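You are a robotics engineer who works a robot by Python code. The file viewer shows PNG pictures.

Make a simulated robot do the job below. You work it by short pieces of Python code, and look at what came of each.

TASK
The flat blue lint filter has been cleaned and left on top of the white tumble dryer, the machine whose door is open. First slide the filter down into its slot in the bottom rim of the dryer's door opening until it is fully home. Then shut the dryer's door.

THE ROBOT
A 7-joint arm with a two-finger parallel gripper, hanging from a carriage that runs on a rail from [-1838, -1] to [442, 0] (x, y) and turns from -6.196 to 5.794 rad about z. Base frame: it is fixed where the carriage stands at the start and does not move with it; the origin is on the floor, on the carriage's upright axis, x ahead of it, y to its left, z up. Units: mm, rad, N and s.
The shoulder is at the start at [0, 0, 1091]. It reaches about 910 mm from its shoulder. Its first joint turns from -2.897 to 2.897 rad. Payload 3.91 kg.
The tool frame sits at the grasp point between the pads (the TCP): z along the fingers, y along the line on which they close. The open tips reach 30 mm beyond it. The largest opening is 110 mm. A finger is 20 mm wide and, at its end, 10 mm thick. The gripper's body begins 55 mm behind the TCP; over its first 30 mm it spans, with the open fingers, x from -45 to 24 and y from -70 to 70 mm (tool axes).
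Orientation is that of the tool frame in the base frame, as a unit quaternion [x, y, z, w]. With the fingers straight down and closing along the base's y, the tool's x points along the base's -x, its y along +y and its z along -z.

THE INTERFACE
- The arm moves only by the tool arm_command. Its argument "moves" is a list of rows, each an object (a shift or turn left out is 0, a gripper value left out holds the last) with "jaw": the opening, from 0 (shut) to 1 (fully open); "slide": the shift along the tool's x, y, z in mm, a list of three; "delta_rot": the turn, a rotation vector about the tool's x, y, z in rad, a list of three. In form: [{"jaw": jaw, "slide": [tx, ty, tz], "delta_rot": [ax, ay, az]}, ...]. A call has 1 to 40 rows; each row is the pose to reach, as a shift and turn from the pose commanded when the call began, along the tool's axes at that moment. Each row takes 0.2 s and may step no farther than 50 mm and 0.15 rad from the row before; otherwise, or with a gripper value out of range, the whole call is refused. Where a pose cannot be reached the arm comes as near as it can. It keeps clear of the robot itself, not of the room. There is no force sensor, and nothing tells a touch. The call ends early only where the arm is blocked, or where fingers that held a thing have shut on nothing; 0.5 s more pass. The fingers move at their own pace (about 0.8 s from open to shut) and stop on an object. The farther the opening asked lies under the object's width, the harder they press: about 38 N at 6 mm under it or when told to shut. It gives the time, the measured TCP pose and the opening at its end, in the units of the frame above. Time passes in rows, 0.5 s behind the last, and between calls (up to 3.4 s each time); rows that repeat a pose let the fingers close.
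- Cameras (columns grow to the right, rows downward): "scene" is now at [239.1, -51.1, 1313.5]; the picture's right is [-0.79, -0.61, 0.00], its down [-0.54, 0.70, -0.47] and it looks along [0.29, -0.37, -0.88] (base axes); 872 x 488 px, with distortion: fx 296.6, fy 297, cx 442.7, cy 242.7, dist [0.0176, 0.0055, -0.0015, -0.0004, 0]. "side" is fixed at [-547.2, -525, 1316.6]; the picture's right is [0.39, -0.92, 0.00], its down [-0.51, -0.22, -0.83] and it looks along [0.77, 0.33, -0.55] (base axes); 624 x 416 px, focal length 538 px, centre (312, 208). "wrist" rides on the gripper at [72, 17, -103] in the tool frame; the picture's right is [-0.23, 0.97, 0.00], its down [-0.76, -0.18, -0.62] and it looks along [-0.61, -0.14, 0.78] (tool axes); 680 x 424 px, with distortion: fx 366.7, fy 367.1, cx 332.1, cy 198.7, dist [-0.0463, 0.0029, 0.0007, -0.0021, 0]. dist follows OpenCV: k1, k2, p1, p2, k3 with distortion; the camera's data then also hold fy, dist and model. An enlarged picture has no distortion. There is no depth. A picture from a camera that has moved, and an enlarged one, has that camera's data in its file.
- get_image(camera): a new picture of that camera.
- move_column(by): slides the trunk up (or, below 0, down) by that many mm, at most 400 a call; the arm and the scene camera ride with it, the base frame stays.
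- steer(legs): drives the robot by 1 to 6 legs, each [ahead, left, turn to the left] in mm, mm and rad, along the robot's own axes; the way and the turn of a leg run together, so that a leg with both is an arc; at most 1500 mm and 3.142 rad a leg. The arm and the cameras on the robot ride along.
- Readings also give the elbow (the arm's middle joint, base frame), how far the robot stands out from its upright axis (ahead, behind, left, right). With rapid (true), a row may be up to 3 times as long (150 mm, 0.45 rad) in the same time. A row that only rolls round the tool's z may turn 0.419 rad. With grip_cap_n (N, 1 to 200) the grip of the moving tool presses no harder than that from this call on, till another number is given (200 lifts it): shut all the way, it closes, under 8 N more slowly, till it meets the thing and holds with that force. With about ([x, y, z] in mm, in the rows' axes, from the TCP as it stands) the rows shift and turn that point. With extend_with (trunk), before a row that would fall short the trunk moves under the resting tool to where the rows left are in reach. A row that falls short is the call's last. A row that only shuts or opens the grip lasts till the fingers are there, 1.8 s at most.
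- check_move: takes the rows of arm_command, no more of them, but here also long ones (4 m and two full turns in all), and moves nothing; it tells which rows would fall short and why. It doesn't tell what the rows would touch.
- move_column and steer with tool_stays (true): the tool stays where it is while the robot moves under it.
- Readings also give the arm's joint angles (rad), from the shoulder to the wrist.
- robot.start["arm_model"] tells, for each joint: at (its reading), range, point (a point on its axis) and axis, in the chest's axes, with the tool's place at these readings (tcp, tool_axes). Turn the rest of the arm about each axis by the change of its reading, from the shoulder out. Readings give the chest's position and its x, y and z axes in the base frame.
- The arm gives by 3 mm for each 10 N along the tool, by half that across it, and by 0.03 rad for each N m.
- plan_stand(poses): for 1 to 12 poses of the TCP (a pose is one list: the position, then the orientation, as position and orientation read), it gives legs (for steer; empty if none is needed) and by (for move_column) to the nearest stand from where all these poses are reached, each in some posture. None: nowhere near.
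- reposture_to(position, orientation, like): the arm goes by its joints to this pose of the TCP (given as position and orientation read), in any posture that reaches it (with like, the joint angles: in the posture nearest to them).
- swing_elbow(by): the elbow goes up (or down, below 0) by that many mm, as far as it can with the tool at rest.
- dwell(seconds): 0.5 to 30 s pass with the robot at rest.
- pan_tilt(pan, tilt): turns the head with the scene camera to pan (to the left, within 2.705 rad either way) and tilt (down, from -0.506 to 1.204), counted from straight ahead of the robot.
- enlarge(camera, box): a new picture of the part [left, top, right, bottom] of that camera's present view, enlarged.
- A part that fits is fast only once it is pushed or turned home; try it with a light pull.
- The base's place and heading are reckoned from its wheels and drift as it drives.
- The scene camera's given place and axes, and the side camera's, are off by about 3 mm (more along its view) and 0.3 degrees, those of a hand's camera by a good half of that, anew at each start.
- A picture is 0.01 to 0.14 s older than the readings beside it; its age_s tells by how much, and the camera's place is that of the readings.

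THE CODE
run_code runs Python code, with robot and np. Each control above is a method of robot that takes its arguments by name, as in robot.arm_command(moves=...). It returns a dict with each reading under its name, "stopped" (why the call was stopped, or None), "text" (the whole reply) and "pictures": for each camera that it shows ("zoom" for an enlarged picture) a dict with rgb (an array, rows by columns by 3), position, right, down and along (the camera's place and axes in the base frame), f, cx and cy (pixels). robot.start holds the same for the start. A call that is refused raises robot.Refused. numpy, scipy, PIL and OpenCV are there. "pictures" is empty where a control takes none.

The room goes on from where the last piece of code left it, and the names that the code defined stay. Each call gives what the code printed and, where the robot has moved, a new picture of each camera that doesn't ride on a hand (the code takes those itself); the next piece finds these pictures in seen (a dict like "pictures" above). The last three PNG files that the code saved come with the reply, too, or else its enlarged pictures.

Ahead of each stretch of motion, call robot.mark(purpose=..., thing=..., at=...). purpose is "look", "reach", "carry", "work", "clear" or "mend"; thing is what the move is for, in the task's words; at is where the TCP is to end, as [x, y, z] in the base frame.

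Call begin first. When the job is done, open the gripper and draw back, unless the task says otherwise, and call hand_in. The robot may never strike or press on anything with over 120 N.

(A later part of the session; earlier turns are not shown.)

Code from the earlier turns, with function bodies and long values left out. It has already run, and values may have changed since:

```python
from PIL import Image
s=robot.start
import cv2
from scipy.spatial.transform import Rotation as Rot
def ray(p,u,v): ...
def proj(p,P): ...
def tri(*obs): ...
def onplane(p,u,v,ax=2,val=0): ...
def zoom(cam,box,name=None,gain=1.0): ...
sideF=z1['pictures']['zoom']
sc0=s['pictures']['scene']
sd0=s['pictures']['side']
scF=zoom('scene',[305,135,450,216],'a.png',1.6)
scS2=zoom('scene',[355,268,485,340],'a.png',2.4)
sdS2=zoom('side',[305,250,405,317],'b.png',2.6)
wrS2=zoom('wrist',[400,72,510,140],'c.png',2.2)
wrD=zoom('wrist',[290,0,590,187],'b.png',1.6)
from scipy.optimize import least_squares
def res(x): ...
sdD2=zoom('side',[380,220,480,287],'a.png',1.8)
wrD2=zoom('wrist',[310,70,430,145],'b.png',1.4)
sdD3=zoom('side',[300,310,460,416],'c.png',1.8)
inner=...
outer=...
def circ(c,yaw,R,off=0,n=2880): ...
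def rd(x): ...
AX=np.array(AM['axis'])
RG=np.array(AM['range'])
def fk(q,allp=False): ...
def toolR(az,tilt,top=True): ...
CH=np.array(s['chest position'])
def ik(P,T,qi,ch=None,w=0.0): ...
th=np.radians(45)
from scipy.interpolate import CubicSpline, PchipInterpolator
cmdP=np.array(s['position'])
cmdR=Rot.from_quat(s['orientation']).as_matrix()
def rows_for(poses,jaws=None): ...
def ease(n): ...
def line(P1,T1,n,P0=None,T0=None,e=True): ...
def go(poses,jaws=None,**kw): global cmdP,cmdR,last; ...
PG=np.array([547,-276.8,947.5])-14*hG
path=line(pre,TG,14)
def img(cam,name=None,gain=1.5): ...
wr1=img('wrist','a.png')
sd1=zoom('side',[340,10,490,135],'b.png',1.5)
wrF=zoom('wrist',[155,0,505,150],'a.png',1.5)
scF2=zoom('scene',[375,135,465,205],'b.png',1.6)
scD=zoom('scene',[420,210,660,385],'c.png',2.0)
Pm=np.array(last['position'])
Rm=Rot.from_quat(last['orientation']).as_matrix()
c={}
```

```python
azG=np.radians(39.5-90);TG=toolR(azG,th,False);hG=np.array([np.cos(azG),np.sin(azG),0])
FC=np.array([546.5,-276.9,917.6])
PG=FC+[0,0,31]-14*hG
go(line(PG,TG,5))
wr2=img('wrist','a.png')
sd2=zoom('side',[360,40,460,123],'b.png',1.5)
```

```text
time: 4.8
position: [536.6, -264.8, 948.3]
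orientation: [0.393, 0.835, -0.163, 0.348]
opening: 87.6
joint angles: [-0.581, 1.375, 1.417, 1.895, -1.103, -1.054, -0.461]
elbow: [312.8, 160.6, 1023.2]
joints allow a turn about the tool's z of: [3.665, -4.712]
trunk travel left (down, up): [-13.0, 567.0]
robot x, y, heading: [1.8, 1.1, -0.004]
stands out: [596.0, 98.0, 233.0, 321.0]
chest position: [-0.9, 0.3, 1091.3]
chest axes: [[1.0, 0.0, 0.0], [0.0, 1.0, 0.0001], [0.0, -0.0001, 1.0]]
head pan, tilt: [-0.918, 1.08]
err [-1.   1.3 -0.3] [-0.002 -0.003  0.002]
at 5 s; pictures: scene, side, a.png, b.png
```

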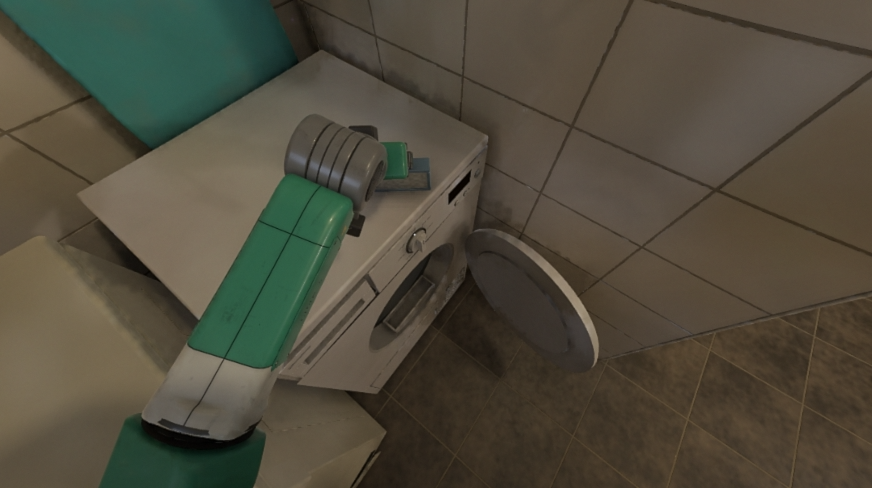

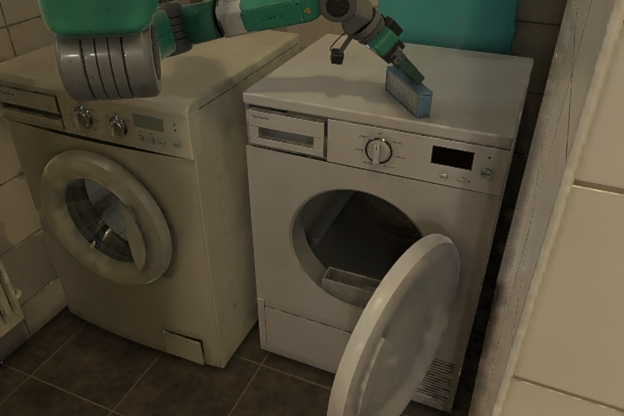

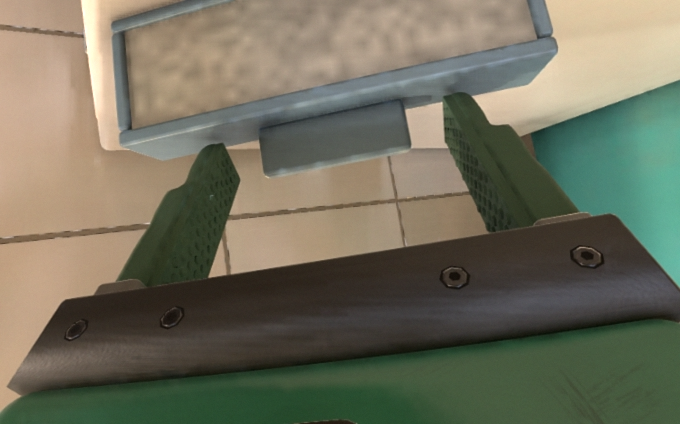

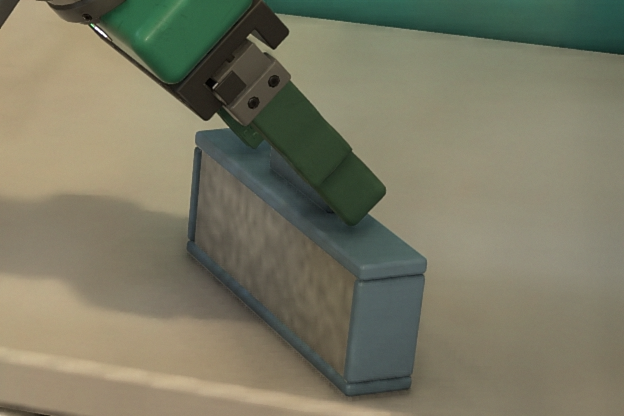

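```python
go([(cmdP,cmdR)],jaws=[0])
wr3=img('wrist','a.png')
sd3=zoom('side',[360,40,460,123],'b.png',1.5)
gP=np.array(last['position']);gR=Rot.from_quat(last['orientation']).as_matrix()
print('washer FR bottom',tri((sd0,223,368),(sc0,386,432)),onplane(sd0,223,368,2,10),'top',onplane(sd0,187,103,1,140))
TS=toolR(0,th,False)
def spline_path(wps,n):
    wps=np.array(wps,float);d=np.r_[0,np.cumsum(np.linalg.norm(np.diff(wps[:,:3],axis=0),axis=1))]
    return PchipInterpolator(d/d[-1],wps)(np.clip(ease(n),0,1))
W=[[*cmdP,azG],[cmdP[0]-8,cmdP[1]+2,cmdP[2]+28,azG+0.03],[450,-240,992,azG*0.5],[372,-216,962,-0.03],[358,-214,850,0],[365,-214,680,0],[400,-214,540,0],[450,-214,484,0],[483,-214,472,0]]
sp=spline_path(W,24)
carry=[(v[:3],toolR(v[3],th,False)) for v in sp]
print(robot.check_move(moves=rows_for(carry))['text'])
q=np.array(last['joint angles'])
for P,T in carry:
    q,e=ik(P,T,q,w=0.01);print(P.round(0),q.round(2),(fk(q,True)[2][3]+CH).round(0),round(e,4))
```

```text
time: 5.9
position: [536.7, -264.8, 948.3]
orientation: [0.392, 0.835, -0.163, 0.349]
opening: 58.8
joint angles: [-0.581, 1.375, 1.417, 1.895, -1.103, -1.054, -0.461]
elbow: [312.8, 160.6, 1023.2]
joints allow a turn about the tool's z of: [3.665, -4.712]
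trunk travel left (down, up): [-13.0, 567.0]
robot x, y, heading: [1.8, 1.1, -0.004]
stands out: [585.0, 98.0, 233.0, 312.0]
chest position: [-0.9, 0.2, 1091.3]
chest axes: [[1.0, 0.0, 0.0], [0.0, 1.0, 0.0], [0.0, 0.0, 1.0]]
head pan, tilt: [-0.918, 1.08]
err [-0.9  1.3 -0.3] [-0.004 -0.005  0.004]
washer FR bottom (array([345.7, 151.3,  21. ]), [0.6, 0.6]) [353.5 156.5  10. ] top [331.8 140.  875.9]
every row is in reach
[ 534. -265.  968.] [-0.58  1.4   1.39  1.91 -1.13 -1.09 -0.49] [ 316.  160. 1040.] 0.0
[ 525. -263.  980.] [-0.58  1.42  1.37  1.95 -1.11 -1.12 -0.56] [ 316.  163. 1046.] 0.0
[ 505. -257.  986.] [-0.59  1.43  1.37  2.04 -1.03 -1.21 -0.73] [ 315.  166. 1049.] 0.0
[ 476. -248.  991.] [-0.59  1.44  1.37  2.17 -0.93 -1.36 -0.98] [ 315.  165. 1053.] 0.0001
[ 446. -239.  992.] [-0.56  1.45  1.37  2.27 -0.86 -1.54 -1.21] [ 320.  157. 1058.] 0.0001
[ 411. -228.  985.] [-0.51  1.46  1.39  2.37 -0.82 -1.75 -1.46] [ 328.  139. 1058.] 0.0001
[ 380. -218.  971.] [-0.44  1.44  1.43  2.43 -0.79 -1.95 -1.68] [ 336.  116. 1050.] 0.0
[ 368. -215.  950.] [-0.42  1.41  1.5   2.45 -0.74 -1.99 -1.76] [ 337.  110. 1039.] 0.0
[ 362. -215.  915.] [-0.43  1.38  1.61  2.46 -0.65 -1.97 -1.8 ] [ 334.  111. 1022.] 0.0
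[ 359. -214.  872.] [-0.44  1.34  1.74  2.44 -0.54 -1.93 -1.85] [ 329.  113. 1004.] 0.0
[ 358. -214.  833.] [-0.44  1.31  1.86  2.4  -0.44 -1.87 -1.88] [324. 114. 990.] 0.0
[ 359. -214.  794.] [-0.45  1.28  1.96  2.35 -0.36 -1.81 -1.9 ] [319. 114. 976.] 0.0
[ 360. -214.  756.] [-0.44  1.24  2.05  2.29 -0.28 -1.75 -1.93] [314. 112. 962.] 0.0
[ 362. -214.  718.] [-0.44  1.21  2.13  2.21 -0.21 -1.69 -1.96] [309. 109. 947.] 0.0
[ 365. -214.  681.] [-0.43  1.17  2.19  2.13 -0.16 -1.63 -1.99] [304. 105. 933.] 0.0
[ 369. -214.  644.] [-0.42  1.13  2.23  2.03 -0.11 -1.56 -2.01] [298.  99. 919.] 0.0
[ 377. -214.  608.] [-0.4   1.09  2.27  1.92 -0.07 -1.49 -2.04] [292.  91. 906.] 0.0
[ 386. -214.  576.] [-0.38  1.05  2.29  1.81 -0.05 -1.42 -2.06] [287.  83. 894.] 0.0
[ 397. -214.  547.] [-0.35  1.01  2.29  1.7  -0.03 -1.34 -2.07] [281.  73. 883.] 0.0
[ 410. -214.  522.] [-0.33  0.98  2.29  1.59 -0.01 -1.27 -2.08] [277.  64. 874.] 0.0
[ 429. -214.  500.] [-0.29  0.95  2.28  1.47 -0.01 -1.19 -2.08] [274.  52. 867.] 0.0
[ 448. -214.  485.] [-0.26  0.94  2.26  1.36 -0.02 -1.11 -2.08] [272.  41. 863.] 0.0
[ 466. -214.  477.] [-0.23  0.93  2.23  1.27 -0.03 -1.05 -2.07] [272.  32. 861.] 0.0
[ 483. -214.  472.] [-0.2   0.93  2.21  1.2  -0.04 -1.   -2.06] [272.  23. 861.] 0.0
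at 6 s; pictures: scene, side, a.png, b.png
```

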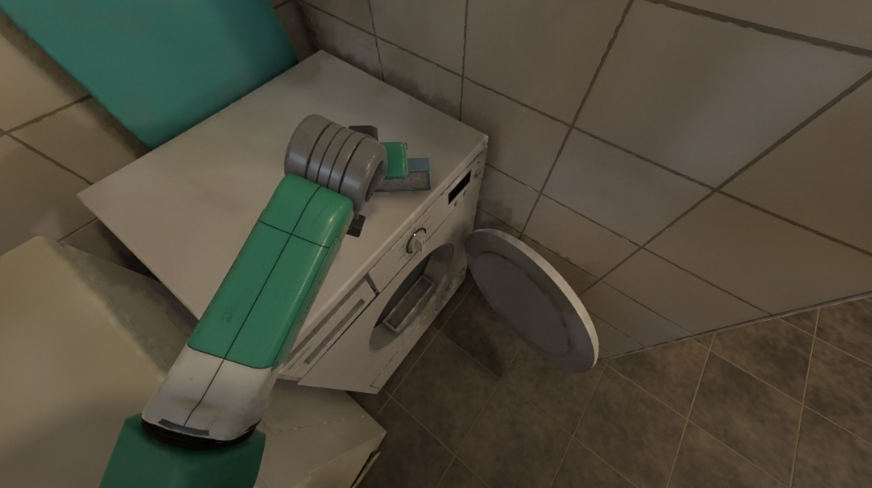

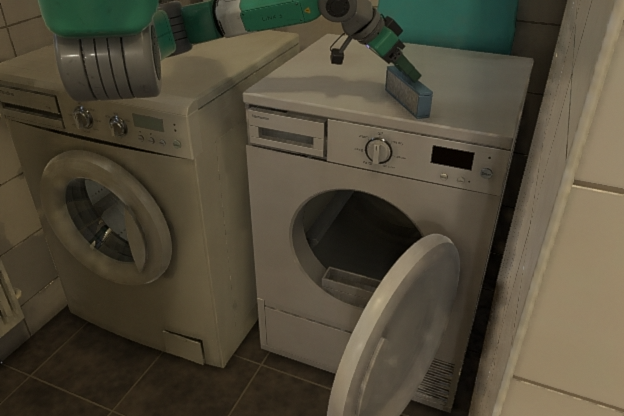

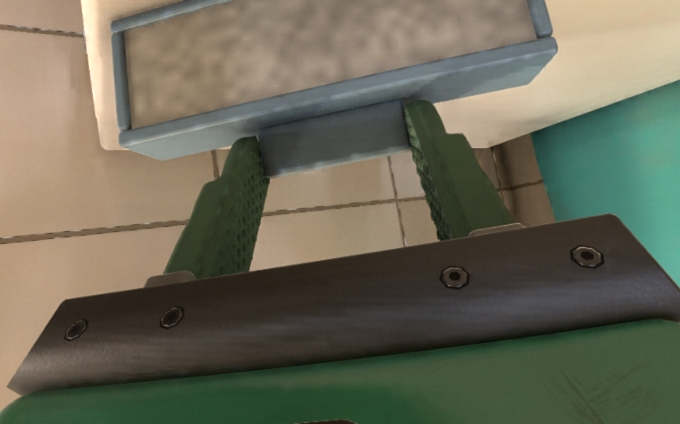

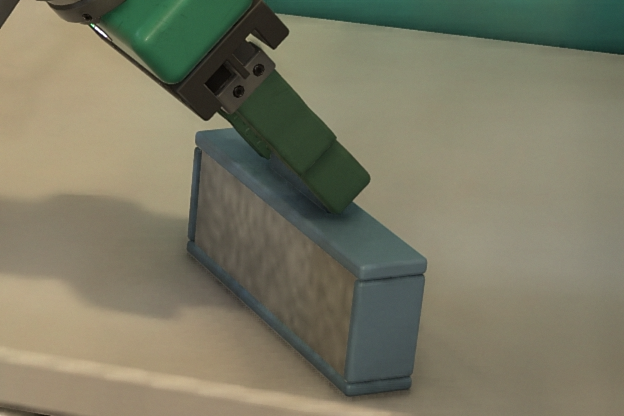

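```python
def jac(q):
    P,T,ps,Rs=fk(q,True);J=np.zeros((6,7))
    for i in range(7):
        a=Rs[i]@AX[i];J[:3,i]=np.cross(a,P-ps[i])/1000;J[3:,i]=a
    return P,T,J
def sim(q,poses,ch=None,sub=4):
    ch=CH if ch is None else ch
    q=np.array(q,float);out=[]
    for Pt,Tt in poses:
        for k in range(40):
            P,T,J=jac(q);e=np.r_[(Pt-P-ch)/1000,Rot.from_matrix(Tt@T.T).as_rotvec()]
            dq=J.T@np.linalg.solve(J@J.T+1e-5*np.eye(6),e);m=np.abs(dq).max()
            q=np.clip(q+dq*min(1,0.03/max(m,1e-9)),RG[:,0],RG[:,1])
            if m<1e-4:break
        out.append(q.copy())
    return out
o=sim(s['joint angles'],path);print(o[-1].round(3),'real [-0.684, 1.419, 1.339, 2.018, -1.211, -1.126, -0.44]')
o=sim([-0.684, 1.419, 1.339, 2.018, -1.211, -1.126, -0.44],[(PG,TG)]);print(o[-1].round(3),last['joint angles'])
def dbox(p,lo,hi):return np.linalg.norm(np.maximum(0,np.maximum(np.array(lo)-p,p-np.array(hi))))
def report(poses,q=None,ch=None):
    ch=CH if ch is None else ch
    for (P,T),q in zip(poses,sim(last['joint angles'] if q is None else q,poses,ch)):
        ps=fk(q,True)[2]+ch;e=ps[3]
        print(P.round(0),q.round(2),e.round(0),'washer',round(dbox(e,[335,145,0],[1000,760,880])),'dryer',round(dbox(e,[455,-511,0],[1000,81,862])))
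W=[[*cmdP,azG],[cmdP[0]-8,cmdP[1],cmdP[2]+28,azG+0.03],[450,-285,992,azG*0.5],[378,-300,962,-0.1],[368,-300,850,-0.05],[372,-272,680,0],[405,-232,540,0],[450,-216,484,0],[483,-214,472,0]]
sp=spline_path(W,24);carry=[(v[:3],toolR(v[3],th,False)) for v in sp];report(carry)
r=robot.check_move(moves=rows_for(carry));print({k:v for k,v in r.items() if k!='pictures'})
```

```text
[-0.633  1.258  1.217  2.019 -1.129 -1.284 -0.377] real [-0.684, 1.419, 1.339, 2.018, -1.211, -1.126, -0.44]
[-0.576  1.368  1.412  1.892 -1.102 -1.062 -0.454] [-0.581, 1.375, 1.417, 1.895, -1.103, -1.054, -0.461]
[ 534. -266.  968.] [-0.57  1.4   1.39  1.91 -1.12 -1.09 -0.49] [ 317.  160. 1040.] washer 161 dryer 239
[ 525. -267.  980.] [-0.57  1.42  1.37  1.94 -1.1  -1.12 -0.56] [ 318.  160. 1047.] washer 168 dryer 243
[ 505. -271.  986.] [-0.55  1.44  1.37  2.03 -1.01 -1.21 -0.76] [ 321.  154. 1052.] washer 173 dryer 244
[ 475. -279.  991.] [-0.5   1.46  1.38  2.12 -0.9  -1.38 -1.03] [ 330.  137. 1060.] washer 180 dryer 241
[ 445. -286.  992.] [-0.42  1.48  1.39  2.19 -0.84 -1.56 -1.27] [ 340.  110. 1067.] washer 190 dryer 237
[ 410. -294.  984.] [-0.31  1.49  1.42  2.24 -0.8  -1.77 -1.52] [ 350.   73. 1068.] washer 201 dryer 231
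[ 381. -300.  967.] [-0.21  1.47  1.46  2.25 -0.77 -1.92 -1.71] [ 355.   38. 1060.] washer 209 dryer 221
[ 374. -300.  943.] [-0.2   1.44  1.51  2.26 -0.73 -1.94 -1.77] [ 354.   32. 1047.] washer 201 dryer 211
[ 370. -300.  906.] [-0.2   1.39  1.61  2.25 -0.65 -1.92 -1.81] [ 351.   32. 1029.] washer 187 dryer 196
[ 368. -300.  864.] [-0.2   1.35  1.71  2.23 -0.56 -1.88 -1.85] [ 347.   31. 1009.] washer 172 dryer 182
[ 368. -299.  825.] [-0.2   1.31  1.8   2.19 -0.49 -1.84 -1.89] [343.  31. 992.] washer 159 dryer 172
[ 369. -294.  787.] [-0.21  1.27  1.88  2.15 -0.42 -1.8  -1.92] [337.  34. 975.] washer 146 dryer 163
[ 369. -287.  749.] [-0.22  1.23  1.96  2.1  -0.35 -1.75 -1.96] [331.  38. 959.] washer 134 dryer 158
[ 371. -279.  712.] [-0.23  1.19  2.03  2.05 -0.29 -1.69 -1.99] [324.  42. 945.] washer 122 dryer 155
[ 372. -271.  676.] [-0.24  1.16  2.1   1.99 -0.24 -1.63 -2.02] [317.  45. 932.] washer 114 dryer 154
[ 376. -262.  641.] [-0.25  1.12  2.16  1.91 -0.19 -1.57 -2.04] [310.  47. 919.] washer 108 dryer 156
[ 383. -252.  607.] [-0.26  1.09  2.21  1.83 -0.14 -1.49 -2.07] [304.  49. 909.] washer 104 dryer 158
[ 392. -243.  575.] [-0.26  1.06  2.25  1.75 -0.11 -1.41 -2.09] [297.  50. 899.] washer 104 dryer 162
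[ 402. -234.  548.] [-0.26  1.03  2.27  1.65 -0.08 -1.34 -2.1 ] [292.  49. 890.] washer 106 dryer 166
[ 414. -227.  523.] [-0.26  1.01  2.29  1.56 -0.06 -1.27 -2.12] [286.  45. 881.] washer 111 dryer 170
[ 431. -220.  500.] [-0.24  0.98  2.29  1.45 -0.05 -1.18 -2.13] [282.  40. 874.] washer 118 dryer 174
[ 448. -216.  485.] [-0.22  0.97  2.28  1.35 -0.05 -1.11 -2.13] [279.  33. 870.] washer 125 dryer 176
[ 466. -215.  477.] [-0.2   0.96  2.27  1.27 -0.06 -1.05 -2.12] [278.  26. 868.] washer 132 dryer 177
[ 483. -214.  472.] [-0.17  0.95  2.25  1.2  -0.07 -0.99 -2.11] [278.  18. 867.] washer 139 dryer 177
{'stopped': None, 'text': 'every row is in reach', 'every row is in reach': ''}
at 6 s; pictures: scene, side
```

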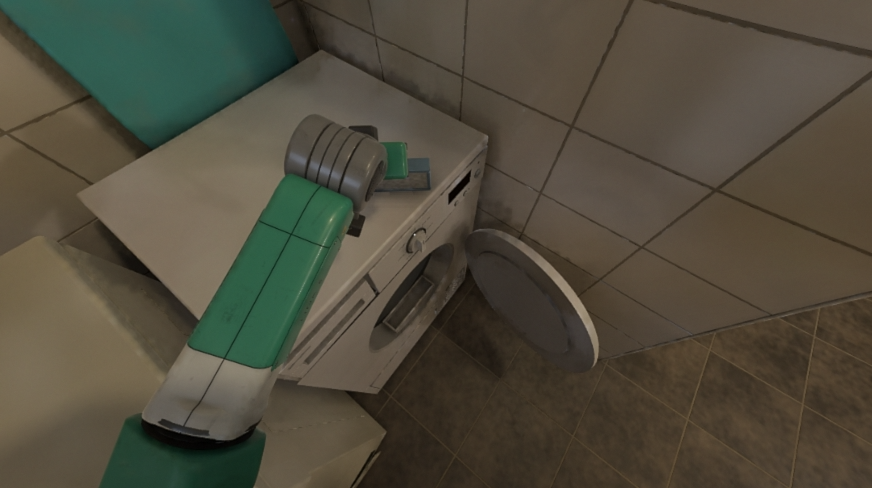

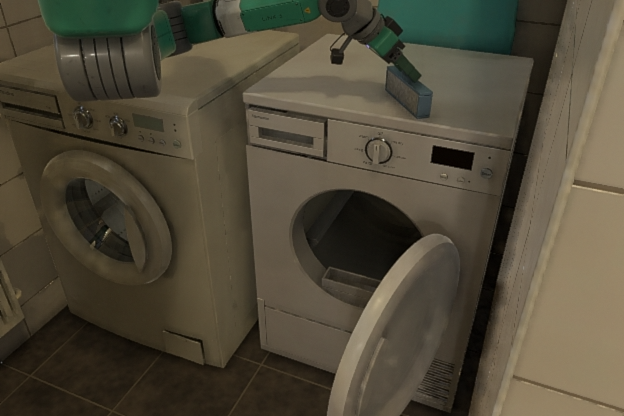

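```python
robot.mark(purpose='carry',thing='blue lint filter',at=[483.0,-214.0,426.0])
go(carry[:13])
e=np.array(last['elbow'])
wr4=img('wrist','a.png')
rest=carry[13:]
dmin=min(dbox(fk(q,True)[2][3]+CH,[335,145,0],[1000,760,880]) for q in sim(last['joint angles'],rest))
print('predicted least elbow distance',dmin)
if dmin>98 and last['opening']>55 and not last['stopped']:
    go(rest)
    wr5=img('wrist','a.png')
    sc5=zoom('scene',[355,258,485,340],'b.png',2.4)
    sd5=zoom('side',[295,215,425,317],'c.png',2.4)
```

```text
Traceback (most recent call last):
  File "code15", line 3, in <module>
    go(carry[:13])
    ~~^^^^^^^^^^^^
  File "code8", line 23, in go
    last=robot.arm_command(moves=rows_for(poses,jaws),**kw)
Refused: row 4 steps farther than a row can; nothing moved
at 6 s; pictures: scene, side
```

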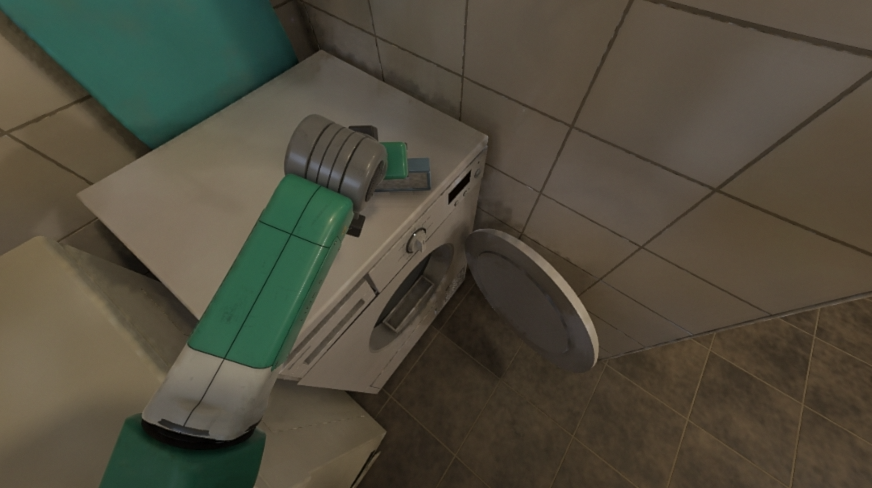

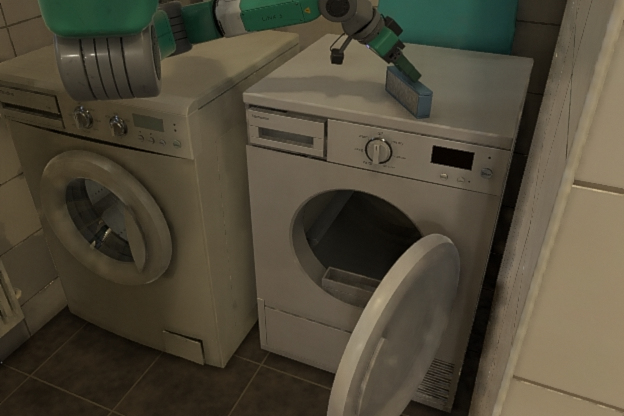

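```python
def resample(dense,n):
    d=[0]
    for (P0,T0),(P1,T1) in zip(dense[:-1],dense[1:]):
        d.append(d[-1]+np.hypot(np.linalg.norm(P1-P0)/50,Rot.from_matrix(T0.T@T1).magnitude()/0.15))
    d=np.array(d)/d[-1]
    return [dense[int(np.argmin(abs(d-t)))] for t in ease(n)]
def steps(poses):
    pp=[(cmdP,cmdR)]+list(poses)
    return max(np.linalg.norm(b[0]-a[0]) for a,b in zip(pp[:-1],pp[1:])),max(Rot.from_matrix(a[1].T@b[1]).magnitude() for a,b in zip(pp[:-1],pp[1:]))
dense=[(v[:3],toolR(v[3],th,False)) for v in spline_path(W,1500)]
carry=resample(dense,27);print(steps(carry))
k=[i for i,(P,T) in enumerate(carry) if P[2]<770][0]+1
robot.mark(purpose='carry',thing='blue lint filter',at=[483.0,-214.0,426.0])
go(carry[:k])
wr4=img('wrist','a.png')
rest=carry[k:]
dmin=min(dbox(fk(q,True)[2][3]+CH,[335,145,0],[1000,760,880]) for q in sim(last['joint angles'],rest))
print('predicted least elbow distance',dmin)
if dmin>98 and last['opening']>55 and not last['stopped']:
    go(rest)
    wr5=img('wrist','a.png')
    sc5=zoom('scene',[355,258,485,340],'b.png',2.4)
    sd5=zoom('side',[295,215,425,317],'c.png',2.4)
```

```text
(np.float64(40.41899899854399), 0.09505427552749982)
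time: 9.6
position: [369.2, -288.4, 755.5]
orientation: [0.008, 0.923, -0.003, 0.384]
opening: 58.8
joint angles: [-0.122, 1.442, 2.056, 2.114, -0.52, -1.66, -2.161]
elbow: [349.9, 10.7, 1026.7]
joints allow a turn about the tool's z of: [5.585, -2.094]
trunk travel left (down, up): [-13.0, 567.0]
robot x, y, heading: [1.8, 1.1, -0.004]
stands out: [427.0, 94.0, 94.0, 344.0]
chest position: [-0.8, 0.1, 1091.3]
chest axes: [[1.0, 0.0, 0.0001], [0.0, 1.0, -0.0001], [-0.0001, 0.0001, 1.0]]
head pan, tilt: [-0.918, 1.08]
err [-0.1  0.5 -1.4] [ 0.001 -0.003 -0.002]
predicted least elbow distance 140.09990526457725
time: 12.3
position: [483.3, -212.3, 471.9]
orientation: [0.0, 0.924, 0.003, 0.382]
opening: 58.8
joint angles: [-0.204, 0.922, 2.204, 1.199, -0.04, -1.0, -2.051]
elbow: [268.7, 25.1, 857.0]
joints allow a turn about the tool's z of: [5.411, -1.92]
trunk travel left (down, up): [-13.0, 567.0]
robot x, y, heading: [1.8, 1.1, -0.004]
stands out: [511.0, 94.0, 108.0, 269.0]
chest position: [-1.1, 0.4, 1091.2]
chest axes: [[1.0, 0.0, -0.0002], [0.0, 1.0, 0.0002], [0.0002, -0.0002, 1.0]]
head pan, tilt: [-0.918, 1.08]
err [ 0.3  1.7 -0.1] [0.006 0.001 0.002]
at 12 s; pictures: scene, side, a.png, b.png, c.png
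```

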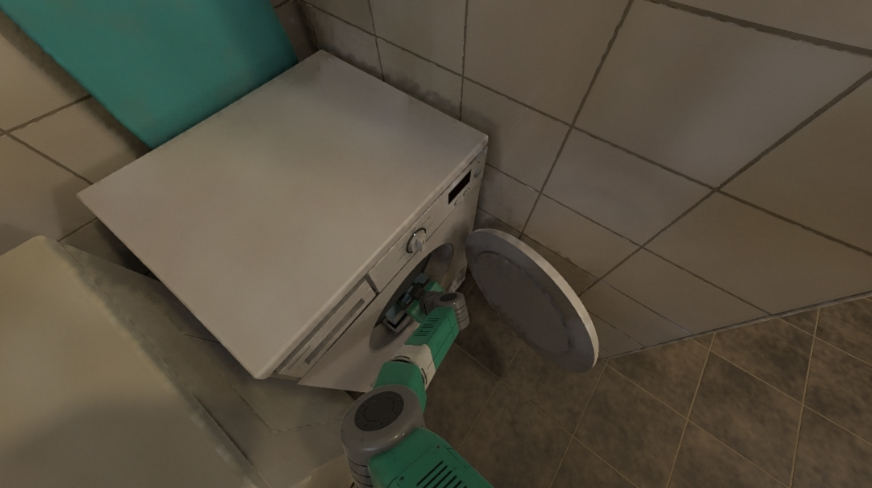

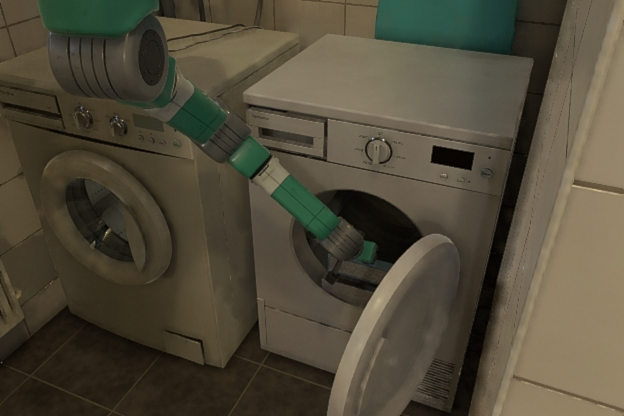

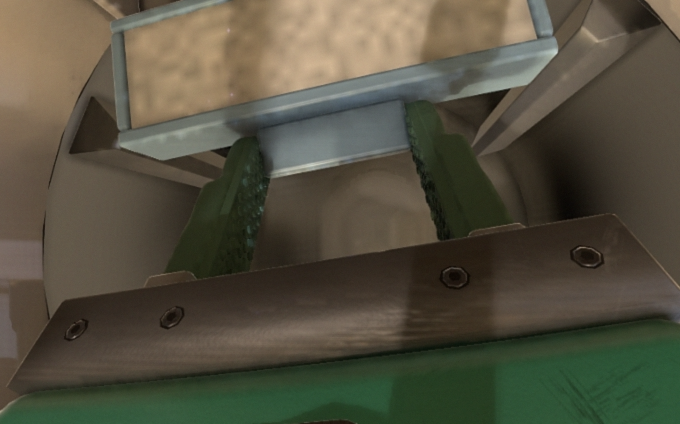

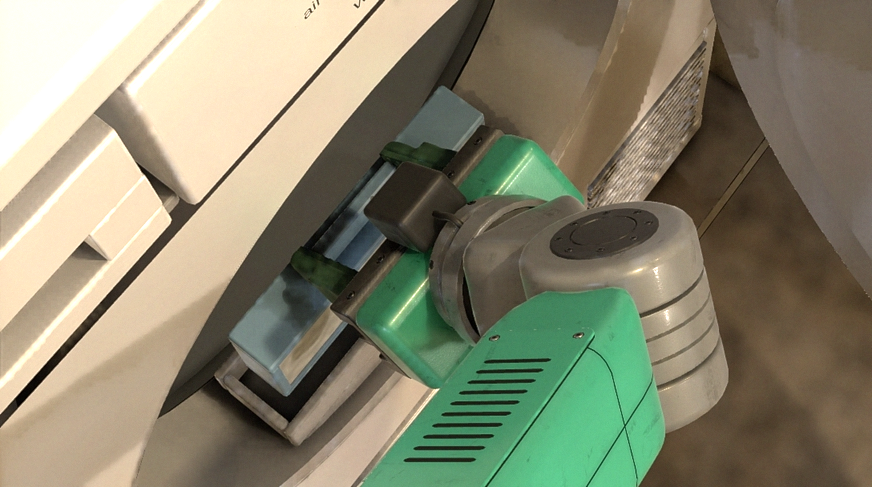

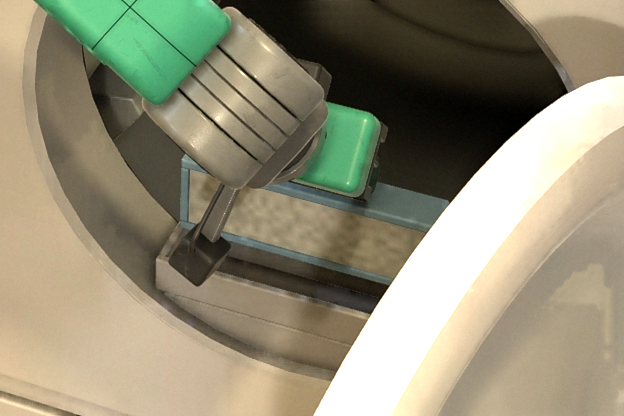

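```python
Pm=np.array(last['position']);Rm=Rot.from_quat(last['orientation']).as_matrix()
corn={'LF':[601.7,-212.8,917.8],'LB':[620.4,-234.6,918.1],'RF':[472.6,-318.8,917.1],'RB':[491.3,-341.4,917.5],'RFb':[473.6,-320,862.2],'LFb':[602,-213,862]}
loc={k:gR.T@(np.array(v)-gP) for k,v in corn.items()}
for k,v in loc.items():
    X=Pm+Rm@v;print(k,X.round(1),proj(sc5,X).round(0),proj(sd5,X).round(0))
print('filter top seen',[onplane(sc5,*q,2,441.3) for q in [(273,372),(229,337),(485,116),(442,85)]],'LFb',onplane(sc5,285,397,2,385.6),tri((sc5,285,397),(sd5,180,227)),tri((sc5,273,372),(sd5,182,161)))
print('slot',[onplane(sc5,*q,2,364) for q in [(215,374),(295,442)]],tri((sc5,295,442),(sd5,157,259)))
```

```text
LF [ 484.5 -128.9  441.7] [[270. 364.]] [[184. 162.]]
LB [ 513.2 -128.4  441.8] [[226. 329.]] [[200. 136.]]
RF [ 483.8 -296.   440.4] [[484. 113.]] [[436. 231.]]
RB [ 513.2 -296.   440.5] [[441.  81.]] [[449. 203.]]
RFb [ 485.  -295.7  385.4] [[486. 148.]] [[429. 297.]]
LFb [ 484.4 -128.6  385.9] [[286. 390.]] [[182. 229.]]
filter top seen [array([ 480.7, -126.9,  441.3]), array([ 509.6, -126.5,  441.3]), array([ 481.8, -294.7,  441.3]), array([ 511. , -294.6,  441.3])] LFb [ 482.6 -125.9  385.6] (array([ 482.5, -126.7,  388.1]), [1.1, 1.1]) (array([ 480.5, -127.7,  444.6]), [1.3, 1.3])
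slot [array([ 526., -114.,  364.]), array([ 468.5, -113.4,  364. ])] (array([ 468.9, -115.1,  367.3]), [2.2, 2.2])
at 12 s; pictures: none, as the robot has not moved
```

```python
robot.mark(purpose='work',thing='blue lint filter',at=[484.7,-215.3,422.0])
go([(np.array(p,float),TS) for p in [(484.2,-215,465),(484.7,-215.3,456),(484.7,-215.3,448),(484.7,-215.3,440),(484.7,-215.3,433),(484.7,-215.3,428)]])
wr6=img('wrist','a.png')
sc6=zoom('scene',[355,258,485,340],'b.png',2.4)
sd6=zoom('side',[295,215,425,317],'c.png',2.4)
```

```text
time: 13.9
position: [483.9, -214.6, 426.4]
orientation: [0.001, 0.923, 0.001, 0.384]
opening: 58.8
joint angles: [-0.091, 0.829, 2.171, 0.955, -0.003, -0.88, -2.107]
elbow: [251.9, -11.0, 833.8]
joints allow a turn about the tool's z of: [5.411, -1.571]
trunk travel left (down, up): [-13.0, 567.0]
robot x, y, heading: [1.8, 1.1, -0.004]
stands out: [512.0, 94.0, 94.0, 274.0]
chest position: [-0.3, -0.8, 1091.4]
chest axes: [[1.0, 0.0, 0.0], [0.0, 1.0, -0.0001], [0.0, 0.0001, 1.0]]
head pan, tilt: [-0.918, 1.08]
err [-0.8  0.7 -1.6] [ 0.003 -0.003 -0.001]
at 14 s; pictures: scene, side, a.png, b.png, c.png
```

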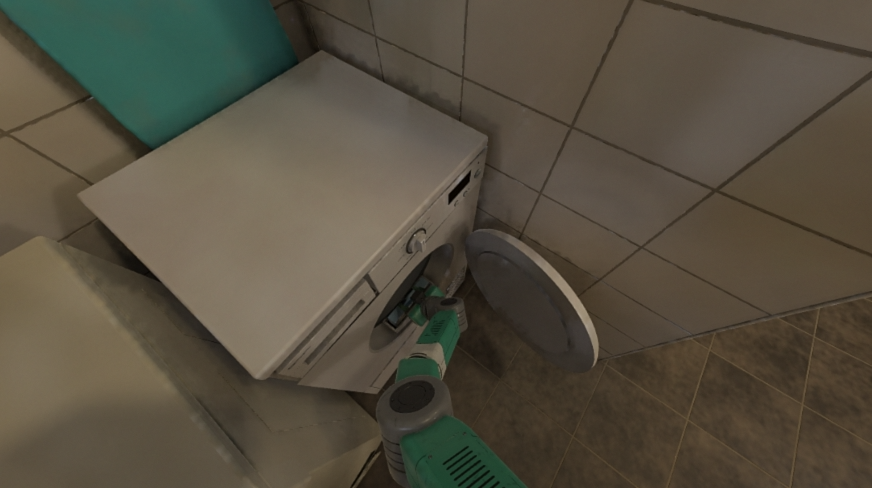

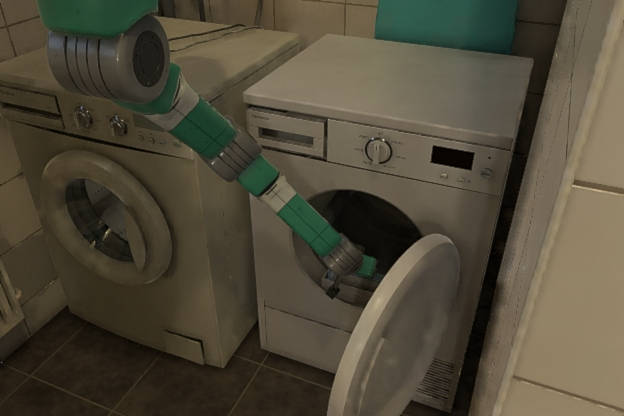

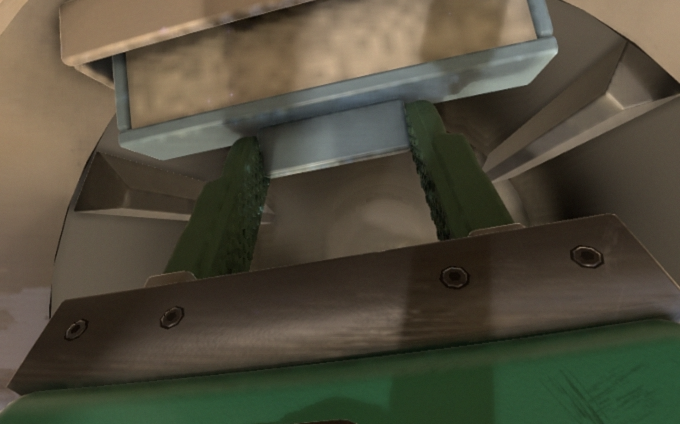

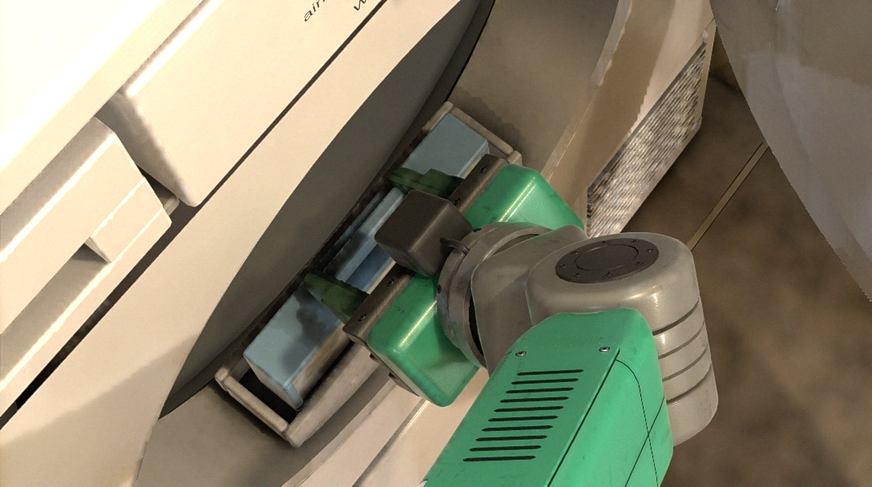

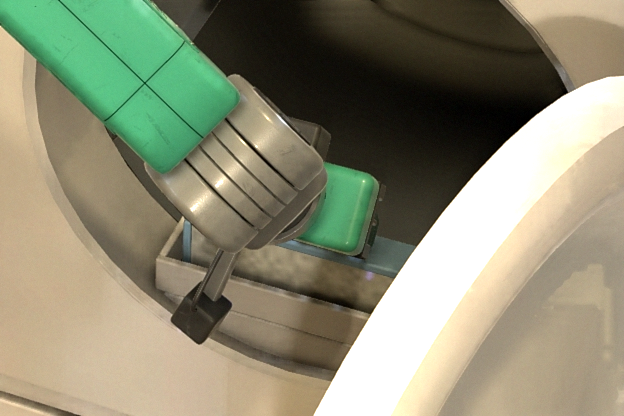

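```python
print('slot RF by wrist',tri((wr6,62,61),(scS2,532,108),(wrS2,91,203)))
go([(np.array([484.7,-215.3,z]),TS) for z in (425,422,420)])
wr7=img('wrist','a.png')
sc7=zoom('scene',[355,258,485,340],'b.png',2.4)
sd7=zoom('side',[295,215,425,317],'c.png',2.4)
```

```text
slot RF by wrist (array([ 476.7, -313.7,  360.3]), [1.2, 2.2, 1.8])
time: 14.9
position: [485.2, -214.1, 422.2]
orientation: [-0.001, 0.923, 0.001, 0.384]
opening: 58.8
joint angles: [-0.072, 0.812, 2.161, 0.913, 0.01, -0.859, -2.117]
elbow: [246.6, -13.6, 834.9]
joints allow a turn about the tool's z of: [5.411, -1.571]
trunk travel left (down, up): [-13.0, 567.0]
robot x, y, heading: [1.8, 1.1, -0.004]
stands out: [513.0, 94.0, 94.0, 273.0]
chest position: [-0.3, -0.6, 1091.5]
chest axes: [[1.0, 0.0, 0.0001], [0.0, 1.0, 0.0001], [-0.0001, -0.0001, 1.0]]
head pan, tilt: [-0.918, 1.08]
err [0.5 1.2 2.2] [ 0.001 -0.003  0.003]
at 15 s; pictures: scene, side, a.png, b.png, c.png
```

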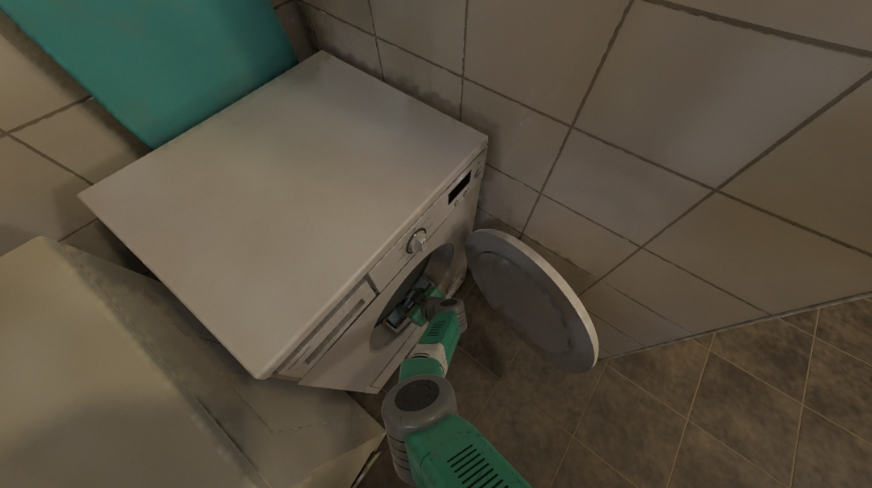

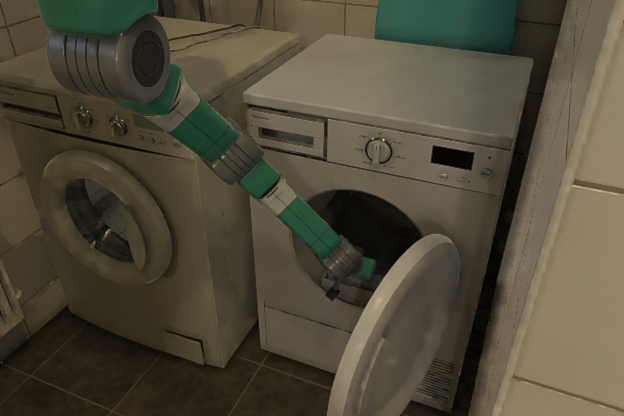

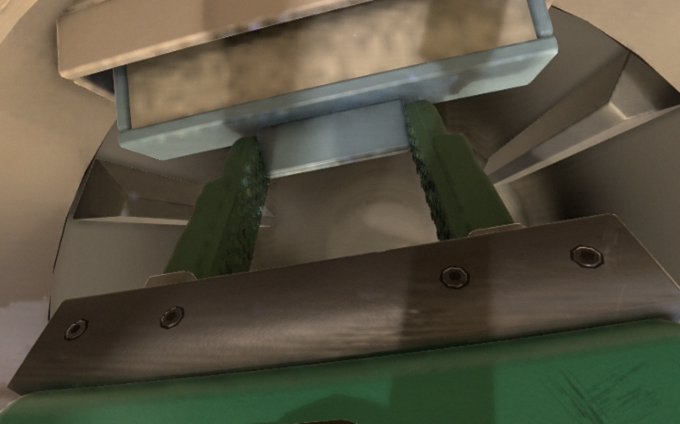

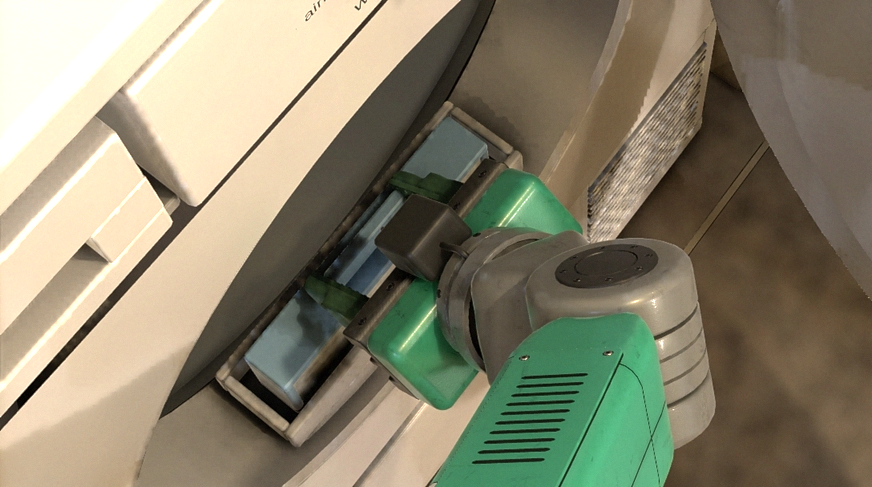

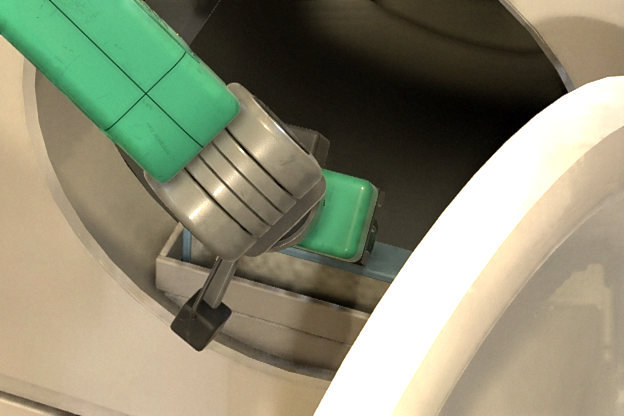

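```python
go([(np.array([484.7,-215.3,z]),TS) for z in (417.5,415)])
wr8=img('wrist','a.png')
sc8=zoom('scene',[355,258,485,340],'b.png',2.4)
sd8=zoom('side',[295,215,425,317],'c.png',2.4)
```

```text
time: 15.5
position: [485.2, -214.2, 422.1]
orientation: [-0.002, 0.923, 0.001, 0.386]
opening: 58.8
joint angles: [-0.07, 0.808, 2.157, 0.909, 0.016, -0.86, -2.119]
elbow: [243.9, -13.2, 826.5]
joints allow a turn about the tool's z of: [5.411, -1.571]
trunk travel left (down, up): [-13.0, 567.0]
robot x, y, heading: [1.7, 1.1, -0.004]
stands out: [513.0, 94.0, 94.0, 273.0]
chest position: [-0.0, -0.5, 1091.7]
chest axes: [[1.0, 0.0, 0.0004], [0.0, 1.0, 0.0001], [-0.0004, -0.0001, 1.0]]
head pan, tilt: [-0.918, 1.08]
err [0.5 1.1 7.1] [ 0.    -0.007  0.004]
at 15 s; pictures: scene, side, a.png, b.png, c.png
```

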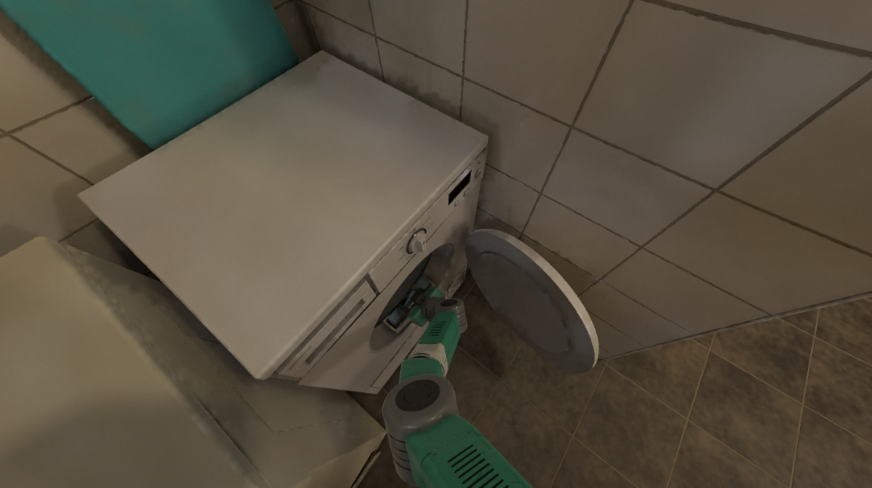

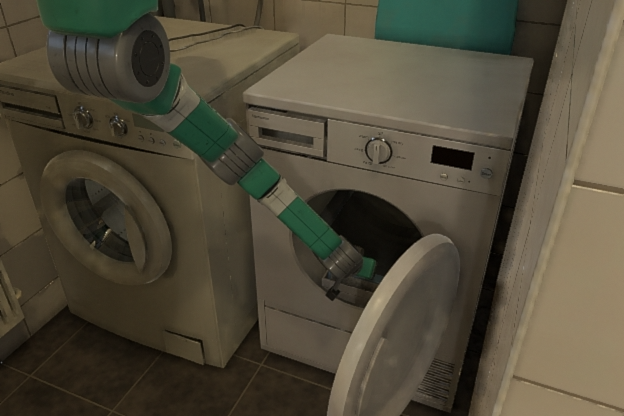

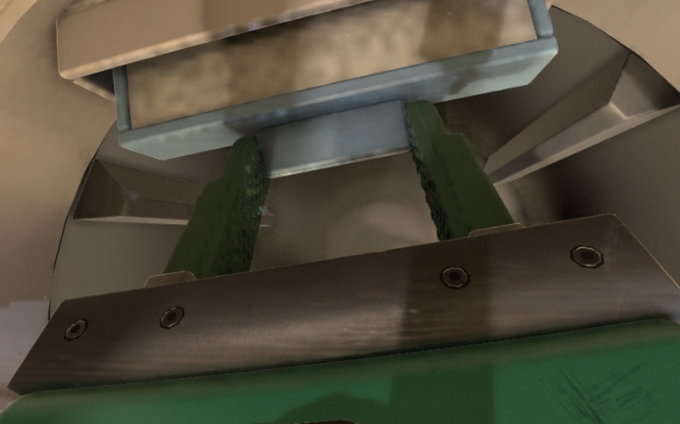

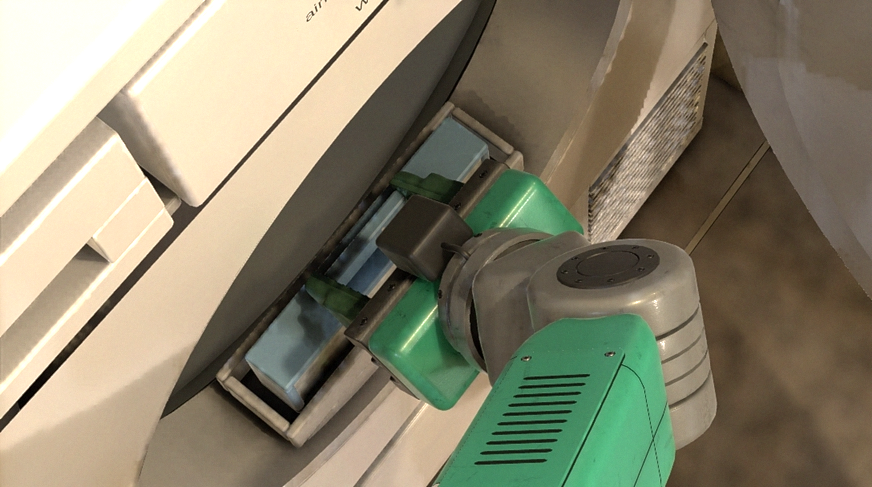

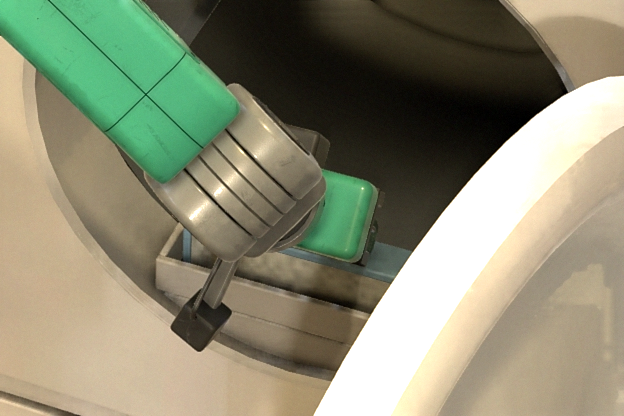

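```python
print('floor LB',tri((sdS2,158,155),(scS2,215,365)),'top LB',tri((scS2,187,360),(sdS2,153,103)))
print('front wall top/bottom',onplane(sdS2,106,175,0,472),onplane(sdS2,120,229,0,472),onplane(sdS2,400,306,0,472),onplane(sdS2,425,268,0,472))
print('wrist: top/bottom',onplane(wrS2,91,205,0,474),onplane(wrS2,440,133,0,474),onplane(wrS2,190,152,0,474),onplane(wrS2,450,95,0,474))
Pm=np.array(last['position']);Rm=Rot.from_quat(last['orientation']).as_matrix()
for k,v in loc.items():print(k,(Pm+Rm@v).round(1))
print('slot front top edge, wrist now',[onplane(wr8,*q,0,473) for q in [(59,73),(200,35),(330,3)]])
```

```text
floor LB (array([ 519.8, -121.3,  342.4]), [0.0, 0.0]) top LB (array([ 526.2, -114.5,  364.7]), [1.3, 1.3])
front wall top/bottom [ 472.  -115.7  366.7] [ 472.  -122.6  338.3] [ 472.  -250.2  340.1] [ 472.  -259.6  365. ]
wrist: top/bottom [ 474.  -316.5  370. ] [ 474.  -176.4  372.3] [ 474.  -269.7  340.6] [ 474.  -162.7  339.8]
LF [ 486.4 -131.   391.5]
LB [ 515.1 -130.4  391.8]
RF [ 486.2 -298.   391. ]
RB [ 515.5 -298.   391.4]
RFb [ 487.8 -298.1  336.1]
LFb [ 486.8 -131.   335.7]
slot front top edge, wrist now [array([ 473. , -309.7,  362.9]), array([ 473. , -251.3,  363.6]), array([ 473. , -204.6,  364.4])]
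at 15 s; pictures: none, as the robot has not moved
```

```python
inner2=inner+[(scD,q) for q in [(229,100),(240,70),(275,61),(330,78),(400,125),(470,195),(530,275),(575,355),(588,410),(578,443),(545,452),(480,433),(400,377),(320,294),(260,205),(237,150)]]
outer2=outer+[(scD,q) for q in [(285,53),(340,63),(410,104),(480,168),(545,246),(585,320),(600,385)]]
bev=[(sdD2,q) for q in [(208,392),(250,338),(300,293),(350,260)]]+[(wrD2,q) for q in [(308,60),(303,130),(293,200),(275,270)]]+[(sdD3,q) for q in [(300,395),(370,310),(450,195),(510,70)]]
def rd(x):
    r=[]
    for lst,off,R in((inner2,0,x[4]),(outer2,x[5],x[6]),(bev,x[7],x[8])):
        C=circ(x[:3],x[3],R,off)
        for p,q in lst:
            o,d=ray(p,*q);r.append(np.linalg.norm(np.cross(C-o,d),axis=1).min())
    return np.array(r)
f=least_squares(rd,[220,-382,491,-.26,233,27,228,40,190],x_scale=[1,1,1,.005,1,1,1,1,1]);print(f.x.round(3),rd(f.x).round(1))
D=f.x;phi0=np.pi/2+D[3]
def Rz(a):return Rot.from_rotvec([0,0,a]).as_matrix()
for xc in (456,459,461):
    R2=Rz(phi0)[:2,:2];print(xc,np.degrees(phi0),np.linalg.solve(np.eye(2)-R2,D[:2]-R2@np.array([xc,-215])))
uD=-np.array([np.cos(D[3]),np.sin(D[3]),0]);nD=np.array([np.sin(D[3]),-np.cos(D[3]),0])
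def ondoor(p,q,off):
    o,d=ray(p,*q);X=o+d*((D[:3]+off*nD-o)@nD)/(d@nD)-D[:3];return round(X@uD),round(X[2])
for off in (40,50,60):print('handle',off,ondoor(sdD3,(318,110),off),ondoor(sdD3,(344,121),off),ondoor(sdD3,(222,412),off))
def sim(q,poses,ch=None,P0=None):
    ch=CH if ch is None else ch
    q=np.array(q,float);out=[]
    for Pt,Tt in poses:
        for k in range(60):
            P,T,J=jac(q);e=np.r_[(Pt-P-ch)/1000,Rot.from_matrix(Tt@T.T).as_rotvec()]
            Jp=J.T@np.linalg.inv(J@J.T+1e-6*np.eye(6))
            g=np.maximum(0,RG[:,0]+.35-q)-np.maximum(0,q-RG[:,1]+.35)
            dq=Jp@e+(0.15*(np.eye(7)-Jp@J)@g if k<8 else 0);m=np.abs(dq).max()
            q=np.clip(q+dq*min(1,0.03/max(m,1e-9)),RG[:,0],RG[:,1])
            if m<1e-4:break
        out.append(q.copy())
    return out
print(sim(s['joint angles'],path)[-1].round(2))
o=sim([-0.581,1.375,1.417,1.895,-1.103,-1.054,-0.461],carry);print(o[k-1].round(2) if isinstance(k,int) else o[15].round(2),o[-1].round(2))
```

```text
[ 223.427 -381.007  489.412   -0.264  233.816   27.095  225.62    12.787  173.274] [ 0.8  0.8  0.9  0.2  0.4  0.6  0.4  0.7  0.5  0.   0.6  2.1  0.9  1.   0.9  1.5  0.4  2.2  1.8  0.2  0.9  2.7  1.3  0.6  1.5  1.8  1.   2.9  3.8  0.3  1.1
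  2.1  2.7  2.5  0.8  0.7  1.2  2.1  0.7  0.3  0.4  0.2  0.2  0.5  0.1  0.1  1.6  0.4  0.1  0.2  1.7  3.   3.1  1.6  2.   1.5  1.8  0.2  0.9  2.9  9.9  7.1
  4.   5.2  5.   1.7  5.4 21.7  9.  11.5  7.3  5.1]
456 74.85274791432578 [ 448.17365781 -449.95504039]
459 74.85274791432578 [ 449.67365781 -451.9150884 ]
461 74.85274791432578 [ 450.67365781 -453.22178708]
handle 40 (141, 152) (115, 124) (202, 12)
handle 50 (159, 175) (135, 148) (218, 39)
handle 60 (178, 197) (155, 171) (235, 66)
[-0.69  1.46  1.37  2.02 -1.22 -1.09 -0.46]
[-0.13  1.42  2.04  2.11 -0.5  -1.67 -2.14] [-0.17  0.95  2.24  1.2  -0.07 -0.99 -2.1 ]
at 15 s; pictures: none, as the robot has not moved
```

```python
def overlay(p,curves,name,gain=1.8):
    im=np.clip(p['rgb']*gain,0,255).astype(np.uint8).copy()
    for C,col in curves:
        for u,v in proj(p,C):
            if 0<=u<im.shape[1] and 0<=v<im.shape[0]:cv2.circle(im,(int(u),int(v)),1,col,-1)
    Image.fromarray(im).save(name)
cs=[(circ(D[:3],D[3],D[4],0,120),(255,0,0)),(circ(D[:3],D[3],D[6],D[5],120),(0,255,0)),(circ(D[:3],D[3],190,35,120),(0,128,255))]
sdD=zoom('side',[290,220,520,416])
overlay(sdD,cs,'a.png');overlay(wrD,cs,'b.png',1.5)
g=sdD['rgb'].astype(float).mean(2);Image.fromarray(np.clip((g-40)*5,0,255).astype(np.uint8)).resize((1248,832)).save('c.png')
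print(onplane(sc0,600,359),onplane(scD,597,418),onplane(scD,860,351))
```

```text
[-181.8 -569.8    0. ] [-176.4 -558.9    0. ] [-458.1 -895.7    0. ]
at 15 s; pictures: a.png, b.png, c.png
```

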